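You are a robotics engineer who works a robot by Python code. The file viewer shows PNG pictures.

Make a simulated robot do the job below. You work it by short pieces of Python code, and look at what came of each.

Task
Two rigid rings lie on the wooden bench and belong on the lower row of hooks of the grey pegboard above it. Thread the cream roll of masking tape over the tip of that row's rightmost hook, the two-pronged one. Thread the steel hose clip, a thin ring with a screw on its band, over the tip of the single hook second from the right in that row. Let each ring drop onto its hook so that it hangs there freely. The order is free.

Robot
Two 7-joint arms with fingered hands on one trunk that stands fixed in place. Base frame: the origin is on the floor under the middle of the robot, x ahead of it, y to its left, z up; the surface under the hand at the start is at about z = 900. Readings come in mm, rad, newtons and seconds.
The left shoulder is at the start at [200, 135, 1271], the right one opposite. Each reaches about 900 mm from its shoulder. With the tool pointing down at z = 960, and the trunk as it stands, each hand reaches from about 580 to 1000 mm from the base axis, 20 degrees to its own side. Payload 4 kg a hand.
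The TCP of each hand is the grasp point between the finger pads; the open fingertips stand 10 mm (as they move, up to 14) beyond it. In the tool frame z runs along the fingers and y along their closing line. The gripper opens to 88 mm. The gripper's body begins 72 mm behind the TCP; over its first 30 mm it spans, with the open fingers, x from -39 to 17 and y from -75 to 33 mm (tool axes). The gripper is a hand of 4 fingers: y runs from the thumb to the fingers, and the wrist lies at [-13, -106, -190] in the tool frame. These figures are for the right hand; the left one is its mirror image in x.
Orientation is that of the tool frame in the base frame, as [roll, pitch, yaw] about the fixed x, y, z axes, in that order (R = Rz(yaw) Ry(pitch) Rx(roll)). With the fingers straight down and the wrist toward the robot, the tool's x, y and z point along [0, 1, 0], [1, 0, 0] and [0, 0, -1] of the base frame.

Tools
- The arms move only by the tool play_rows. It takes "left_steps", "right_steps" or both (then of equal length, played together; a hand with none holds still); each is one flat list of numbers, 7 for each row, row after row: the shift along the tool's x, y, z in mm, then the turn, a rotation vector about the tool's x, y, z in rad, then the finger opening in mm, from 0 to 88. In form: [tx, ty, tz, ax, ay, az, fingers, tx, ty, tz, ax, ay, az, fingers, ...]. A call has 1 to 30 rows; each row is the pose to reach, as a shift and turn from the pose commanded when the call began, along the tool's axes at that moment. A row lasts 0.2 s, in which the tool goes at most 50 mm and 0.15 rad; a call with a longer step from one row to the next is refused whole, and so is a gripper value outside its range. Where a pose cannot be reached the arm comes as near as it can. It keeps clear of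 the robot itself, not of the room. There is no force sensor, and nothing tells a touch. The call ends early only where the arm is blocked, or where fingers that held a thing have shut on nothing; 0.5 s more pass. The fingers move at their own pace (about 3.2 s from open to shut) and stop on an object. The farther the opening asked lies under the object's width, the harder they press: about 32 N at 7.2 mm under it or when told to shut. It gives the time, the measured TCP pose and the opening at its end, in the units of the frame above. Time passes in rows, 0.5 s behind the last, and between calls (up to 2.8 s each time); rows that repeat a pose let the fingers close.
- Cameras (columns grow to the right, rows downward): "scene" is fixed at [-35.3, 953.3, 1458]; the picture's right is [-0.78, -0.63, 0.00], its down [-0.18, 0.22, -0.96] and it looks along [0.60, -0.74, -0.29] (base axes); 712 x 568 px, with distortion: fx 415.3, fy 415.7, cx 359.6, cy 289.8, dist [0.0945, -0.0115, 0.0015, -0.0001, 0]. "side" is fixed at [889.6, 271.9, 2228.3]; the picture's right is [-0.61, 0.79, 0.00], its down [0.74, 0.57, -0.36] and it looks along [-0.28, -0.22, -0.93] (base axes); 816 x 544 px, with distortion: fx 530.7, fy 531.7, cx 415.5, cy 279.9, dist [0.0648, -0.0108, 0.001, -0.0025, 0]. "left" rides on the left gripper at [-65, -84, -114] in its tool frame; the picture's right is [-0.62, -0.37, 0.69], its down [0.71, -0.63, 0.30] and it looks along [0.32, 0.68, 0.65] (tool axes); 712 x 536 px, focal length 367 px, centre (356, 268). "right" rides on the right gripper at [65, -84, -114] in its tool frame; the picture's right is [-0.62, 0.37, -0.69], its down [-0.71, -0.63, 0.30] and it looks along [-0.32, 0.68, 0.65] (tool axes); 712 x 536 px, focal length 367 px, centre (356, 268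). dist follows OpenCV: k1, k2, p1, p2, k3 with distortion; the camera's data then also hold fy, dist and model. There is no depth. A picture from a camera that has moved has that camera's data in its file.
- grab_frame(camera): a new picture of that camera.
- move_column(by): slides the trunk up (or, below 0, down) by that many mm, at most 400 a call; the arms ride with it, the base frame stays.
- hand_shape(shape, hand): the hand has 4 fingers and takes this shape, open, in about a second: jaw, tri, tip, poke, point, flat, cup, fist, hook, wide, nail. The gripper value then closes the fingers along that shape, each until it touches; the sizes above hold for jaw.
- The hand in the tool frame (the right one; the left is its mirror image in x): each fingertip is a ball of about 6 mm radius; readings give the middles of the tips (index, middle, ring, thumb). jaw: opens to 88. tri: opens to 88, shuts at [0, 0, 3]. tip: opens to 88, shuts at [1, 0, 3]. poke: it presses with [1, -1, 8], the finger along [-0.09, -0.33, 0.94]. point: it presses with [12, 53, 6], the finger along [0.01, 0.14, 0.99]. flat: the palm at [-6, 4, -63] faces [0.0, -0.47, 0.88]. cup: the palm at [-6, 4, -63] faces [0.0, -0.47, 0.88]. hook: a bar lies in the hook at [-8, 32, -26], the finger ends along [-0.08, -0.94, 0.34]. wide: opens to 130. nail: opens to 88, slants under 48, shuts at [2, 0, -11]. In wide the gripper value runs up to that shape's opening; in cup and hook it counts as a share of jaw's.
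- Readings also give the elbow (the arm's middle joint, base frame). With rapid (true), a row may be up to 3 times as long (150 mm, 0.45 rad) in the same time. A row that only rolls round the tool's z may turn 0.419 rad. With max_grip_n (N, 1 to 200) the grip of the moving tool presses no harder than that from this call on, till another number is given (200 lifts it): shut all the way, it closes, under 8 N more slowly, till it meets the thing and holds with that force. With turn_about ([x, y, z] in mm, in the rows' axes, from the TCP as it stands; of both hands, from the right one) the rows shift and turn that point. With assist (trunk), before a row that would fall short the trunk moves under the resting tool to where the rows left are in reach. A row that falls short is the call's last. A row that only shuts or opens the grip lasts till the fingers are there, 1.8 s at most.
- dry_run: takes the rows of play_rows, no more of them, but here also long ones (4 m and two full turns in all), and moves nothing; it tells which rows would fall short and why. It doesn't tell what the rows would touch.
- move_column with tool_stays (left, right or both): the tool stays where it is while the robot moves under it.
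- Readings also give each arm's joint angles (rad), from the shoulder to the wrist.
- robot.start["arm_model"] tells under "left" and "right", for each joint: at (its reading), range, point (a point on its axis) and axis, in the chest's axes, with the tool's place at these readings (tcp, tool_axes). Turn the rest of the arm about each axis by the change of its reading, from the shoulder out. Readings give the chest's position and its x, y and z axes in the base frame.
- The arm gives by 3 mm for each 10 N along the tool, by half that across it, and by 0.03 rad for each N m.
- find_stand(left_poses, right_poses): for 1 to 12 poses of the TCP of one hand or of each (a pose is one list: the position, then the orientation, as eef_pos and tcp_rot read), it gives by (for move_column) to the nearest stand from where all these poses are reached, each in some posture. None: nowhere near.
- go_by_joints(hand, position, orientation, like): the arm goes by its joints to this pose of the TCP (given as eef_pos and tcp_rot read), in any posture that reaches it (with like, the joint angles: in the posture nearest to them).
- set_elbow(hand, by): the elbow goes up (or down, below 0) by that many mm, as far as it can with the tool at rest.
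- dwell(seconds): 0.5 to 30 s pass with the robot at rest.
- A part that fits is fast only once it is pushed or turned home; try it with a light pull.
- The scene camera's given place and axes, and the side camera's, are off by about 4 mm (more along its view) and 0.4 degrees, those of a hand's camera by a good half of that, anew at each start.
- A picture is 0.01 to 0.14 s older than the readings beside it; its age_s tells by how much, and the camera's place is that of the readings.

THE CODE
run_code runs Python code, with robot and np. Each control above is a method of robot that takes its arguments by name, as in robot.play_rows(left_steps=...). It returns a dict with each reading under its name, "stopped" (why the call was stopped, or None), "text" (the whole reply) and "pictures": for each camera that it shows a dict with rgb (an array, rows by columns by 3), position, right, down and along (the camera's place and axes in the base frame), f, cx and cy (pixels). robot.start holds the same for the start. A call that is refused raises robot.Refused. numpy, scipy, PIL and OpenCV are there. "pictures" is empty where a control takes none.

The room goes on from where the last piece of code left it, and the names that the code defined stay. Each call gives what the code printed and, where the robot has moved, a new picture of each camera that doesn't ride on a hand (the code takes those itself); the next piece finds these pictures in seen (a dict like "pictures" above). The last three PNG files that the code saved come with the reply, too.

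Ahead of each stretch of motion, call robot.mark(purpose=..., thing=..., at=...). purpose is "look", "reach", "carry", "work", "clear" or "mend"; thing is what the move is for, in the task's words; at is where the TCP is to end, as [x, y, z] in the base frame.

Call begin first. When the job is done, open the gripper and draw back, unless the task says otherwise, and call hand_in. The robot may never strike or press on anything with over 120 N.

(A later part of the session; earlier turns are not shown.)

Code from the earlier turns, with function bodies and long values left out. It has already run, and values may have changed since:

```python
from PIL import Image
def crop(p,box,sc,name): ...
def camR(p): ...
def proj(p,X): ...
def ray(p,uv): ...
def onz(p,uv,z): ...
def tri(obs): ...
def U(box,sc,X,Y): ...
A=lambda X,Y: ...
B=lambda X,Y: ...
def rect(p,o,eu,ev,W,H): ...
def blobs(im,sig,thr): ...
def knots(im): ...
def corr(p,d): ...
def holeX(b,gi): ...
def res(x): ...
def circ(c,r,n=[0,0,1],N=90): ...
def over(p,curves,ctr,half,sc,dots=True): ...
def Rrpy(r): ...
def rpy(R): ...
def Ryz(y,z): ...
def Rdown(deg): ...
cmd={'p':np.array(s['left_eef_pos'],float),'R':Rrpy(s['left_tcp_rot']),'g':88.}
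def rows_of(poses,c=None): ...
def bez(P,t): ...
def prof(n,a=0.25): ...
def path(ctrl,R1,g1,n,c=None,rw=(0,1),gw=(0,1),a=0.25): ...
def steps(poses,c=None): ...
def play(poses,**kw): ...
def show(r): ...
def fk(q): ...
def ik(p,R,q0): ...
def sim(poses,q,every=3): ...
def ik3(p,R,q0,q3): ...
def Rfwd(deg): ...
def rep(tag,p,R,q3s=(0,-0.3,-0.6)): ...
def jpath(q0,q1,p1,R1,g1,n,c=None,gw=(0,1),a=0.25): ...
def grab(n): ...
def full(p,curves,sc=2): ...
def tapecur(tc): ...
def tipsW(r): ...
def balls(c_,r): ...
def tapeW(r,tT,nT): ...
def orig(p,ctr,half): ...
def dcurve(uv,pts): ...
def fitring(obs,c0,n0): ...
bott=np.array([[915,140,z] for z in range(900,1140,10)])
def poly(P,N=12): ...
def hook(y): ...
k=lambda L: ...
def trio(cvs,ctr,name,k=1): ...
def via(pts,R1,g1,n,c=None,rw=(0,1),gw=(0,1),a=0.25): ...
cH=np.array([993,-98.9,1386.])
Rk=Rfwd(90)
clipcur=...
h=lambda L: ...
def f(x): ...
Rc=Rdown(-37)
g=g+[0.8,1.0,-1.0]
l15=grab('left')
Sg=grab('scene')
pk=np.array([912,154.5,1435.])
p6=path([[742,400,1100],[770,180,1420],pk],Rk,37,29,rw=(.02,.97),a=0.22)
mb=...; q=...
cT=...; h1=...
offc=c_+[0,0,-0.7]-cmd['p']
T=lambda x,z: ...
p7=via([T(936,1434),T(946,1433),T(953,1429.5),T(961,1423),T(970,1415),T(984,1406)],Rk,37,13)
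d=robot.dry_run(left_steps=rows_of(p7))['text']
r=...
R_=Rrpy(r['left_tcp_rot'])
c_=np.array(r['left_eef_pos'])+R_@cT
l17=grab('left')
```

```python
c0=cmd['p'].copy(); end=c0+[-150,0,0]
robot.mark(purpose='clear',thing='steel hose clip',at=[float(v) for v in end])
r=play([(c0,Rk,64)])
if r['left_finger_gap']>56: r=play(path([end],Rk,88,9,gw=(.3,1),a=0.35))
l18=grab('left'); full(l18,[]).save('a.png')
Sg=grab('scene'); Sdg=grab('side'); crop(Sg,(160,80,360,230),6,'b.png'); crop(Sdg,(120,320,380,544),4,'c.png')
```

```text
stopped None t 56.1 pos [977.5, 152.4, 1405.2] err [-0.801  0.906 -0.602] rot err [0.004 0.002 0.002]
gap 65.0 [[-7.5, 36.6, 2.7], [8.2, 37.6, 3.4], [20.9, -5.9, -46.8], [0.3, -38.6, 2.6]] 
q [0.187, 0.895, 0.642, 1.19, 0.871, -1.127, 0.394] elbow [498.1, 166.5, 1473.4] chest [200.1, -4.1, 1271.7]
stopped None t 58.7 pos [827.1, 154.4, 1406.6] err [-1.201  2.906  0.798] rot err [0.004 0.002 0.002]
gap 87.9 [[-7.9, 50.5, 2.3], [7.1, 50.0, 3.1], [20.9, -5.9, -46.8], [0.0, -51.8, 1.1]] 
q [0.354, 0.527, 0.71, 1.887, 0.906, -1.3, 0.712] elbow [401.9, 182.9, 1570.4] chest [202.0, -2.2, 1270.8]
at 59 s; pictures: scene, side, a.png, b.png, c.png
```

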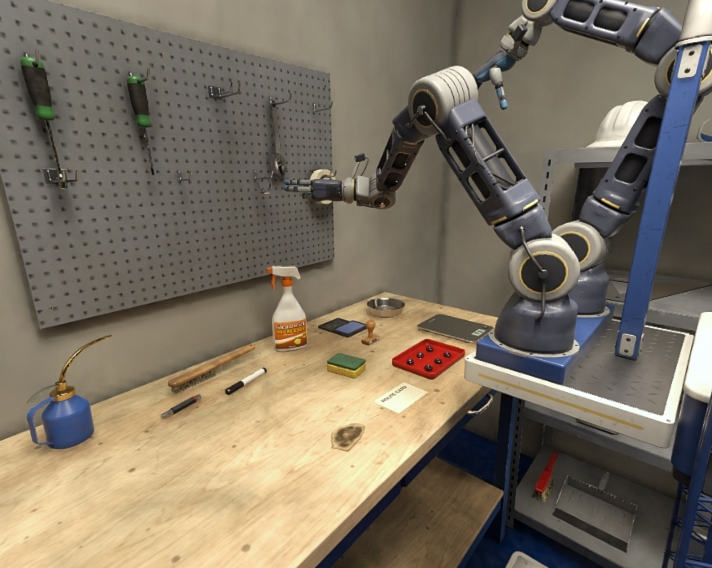

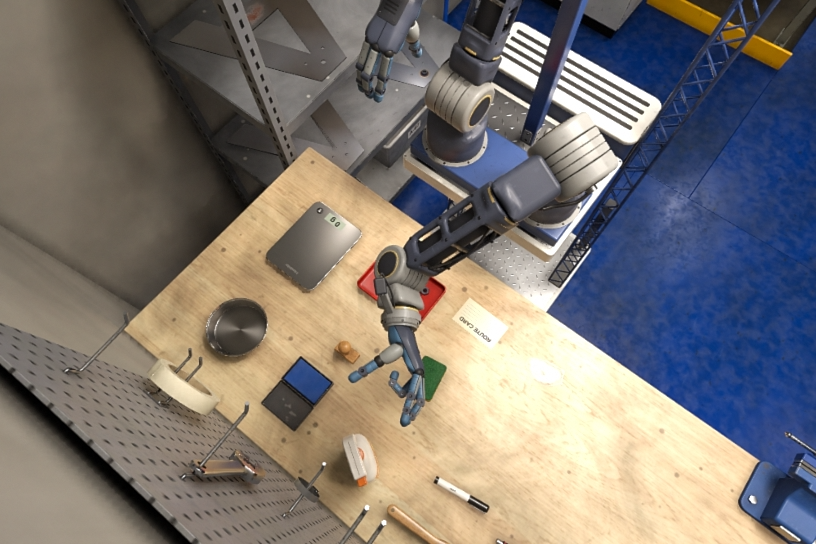

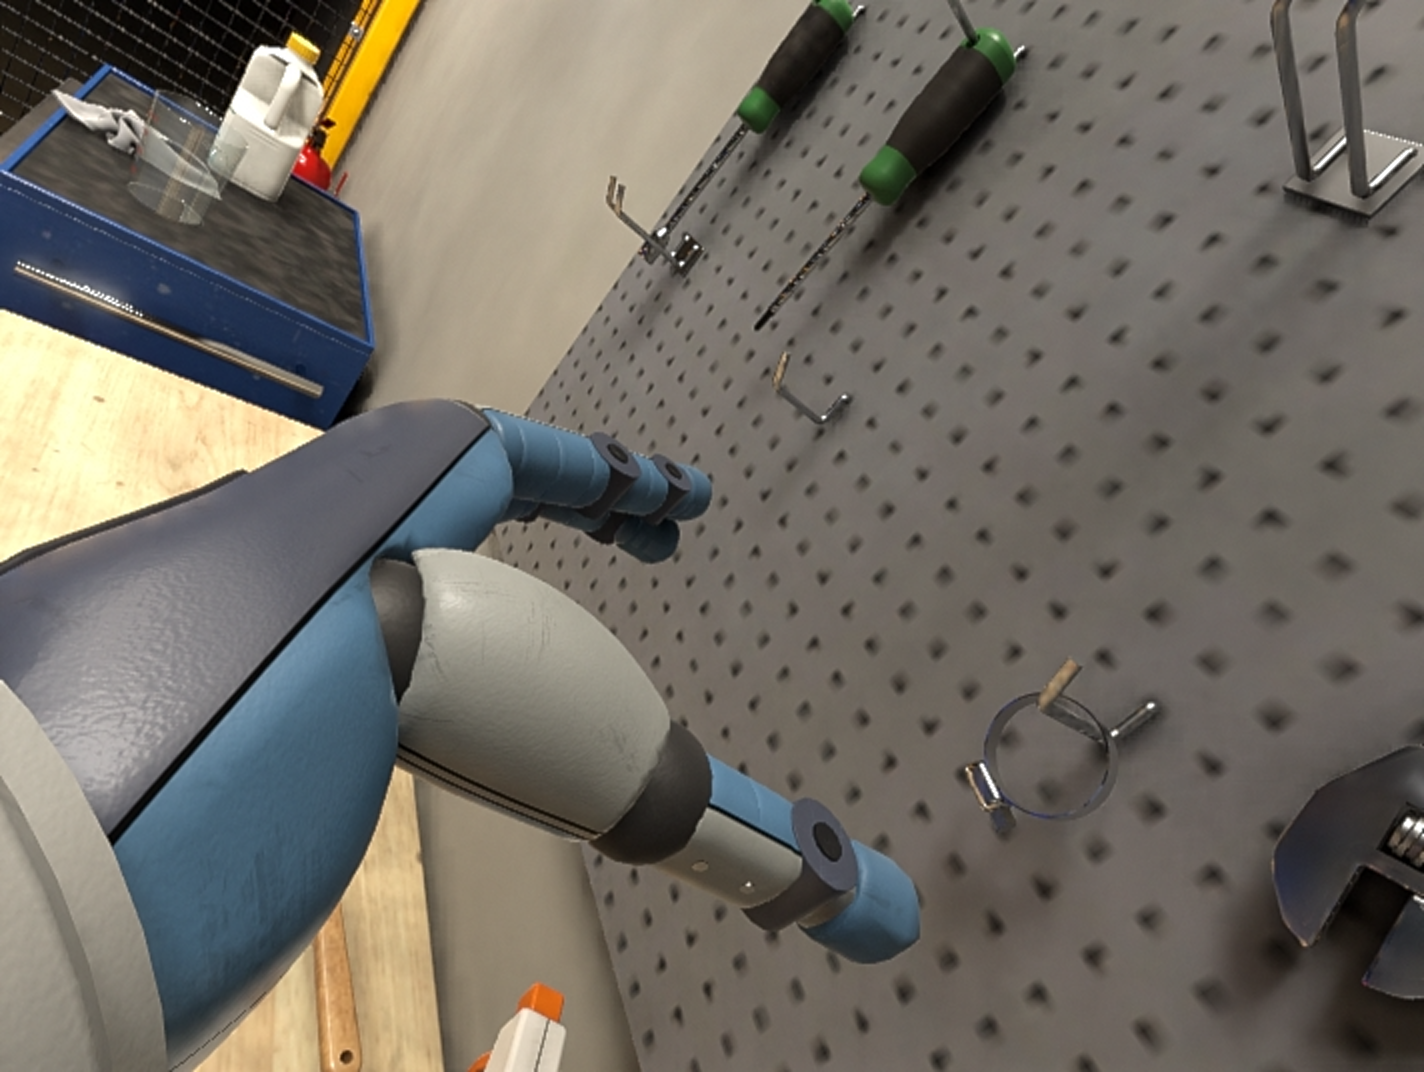

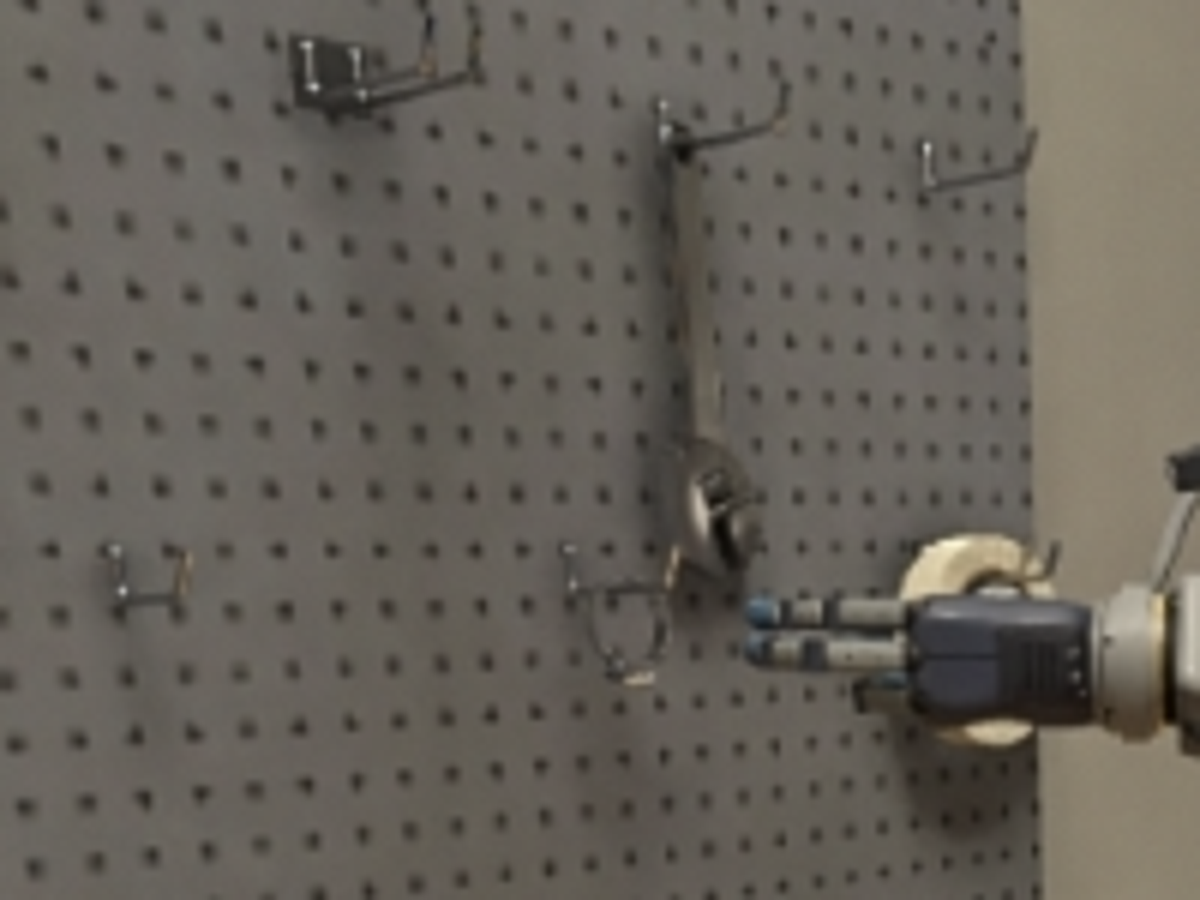

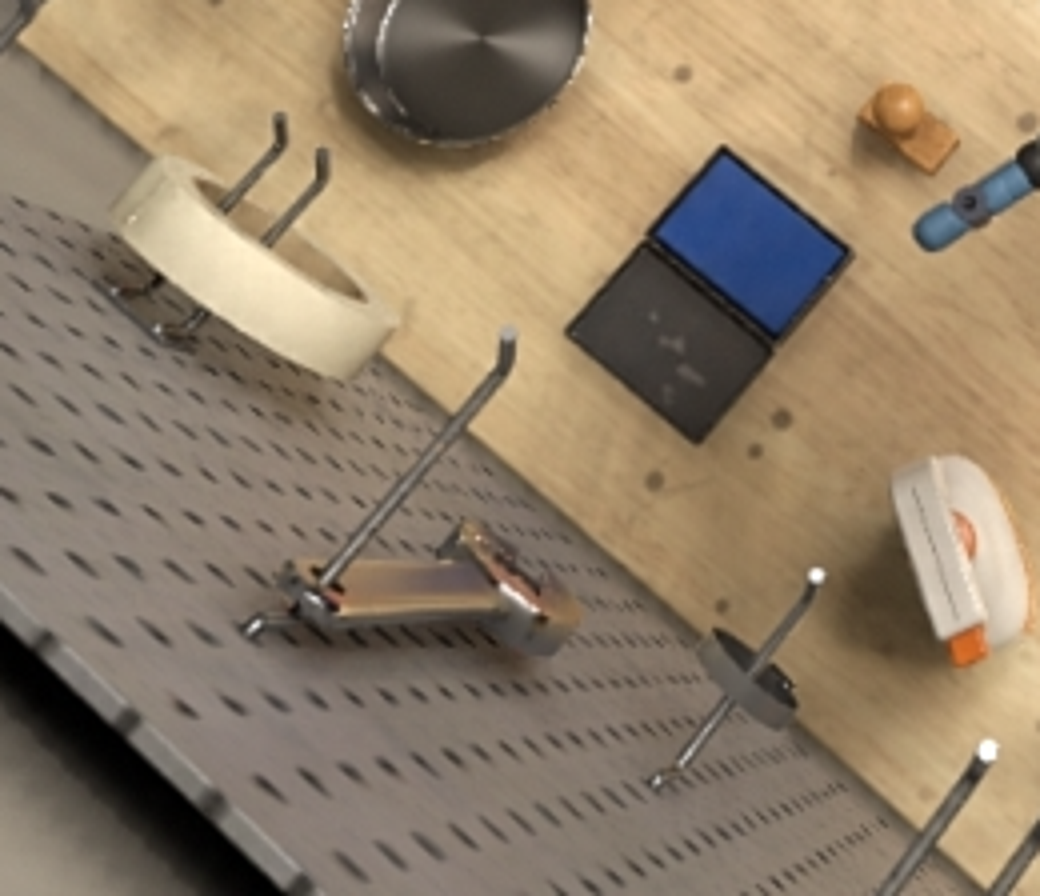

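```python
l19=grab('left'); l20=grab('left'); Rg=grab('right')
cK=np.array([984,156,1402.])
Image.fromarray(np.hstack([over(x_,[],cK,65,3) for x_ in (l18,l19,l20)]+[over(Rg,[],cH,65,3)])).save('a.png')
```

```text
at 59 s; pictures: a.png
```

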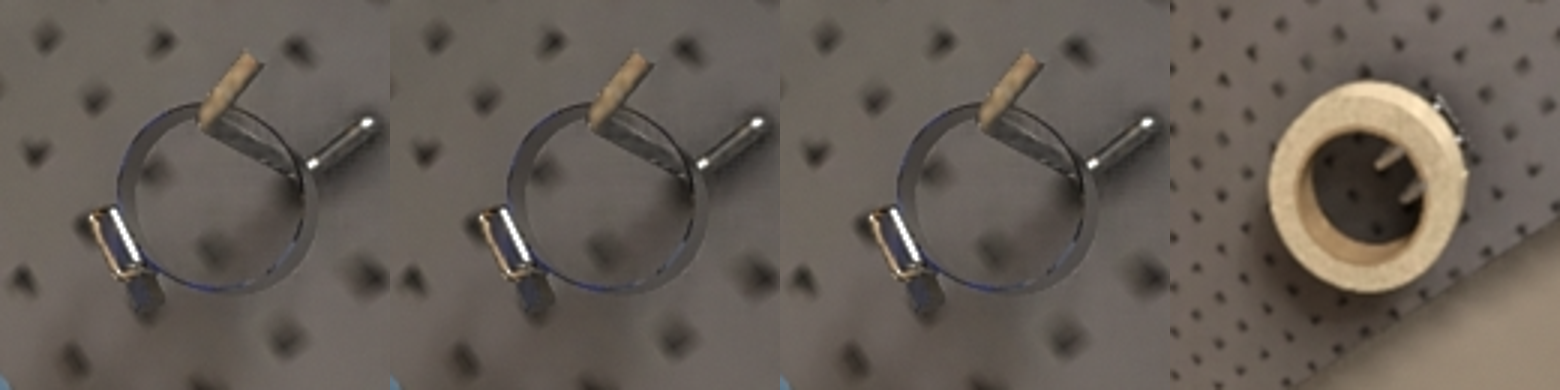

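Request:
hand_in()

```text
Handed in.
```

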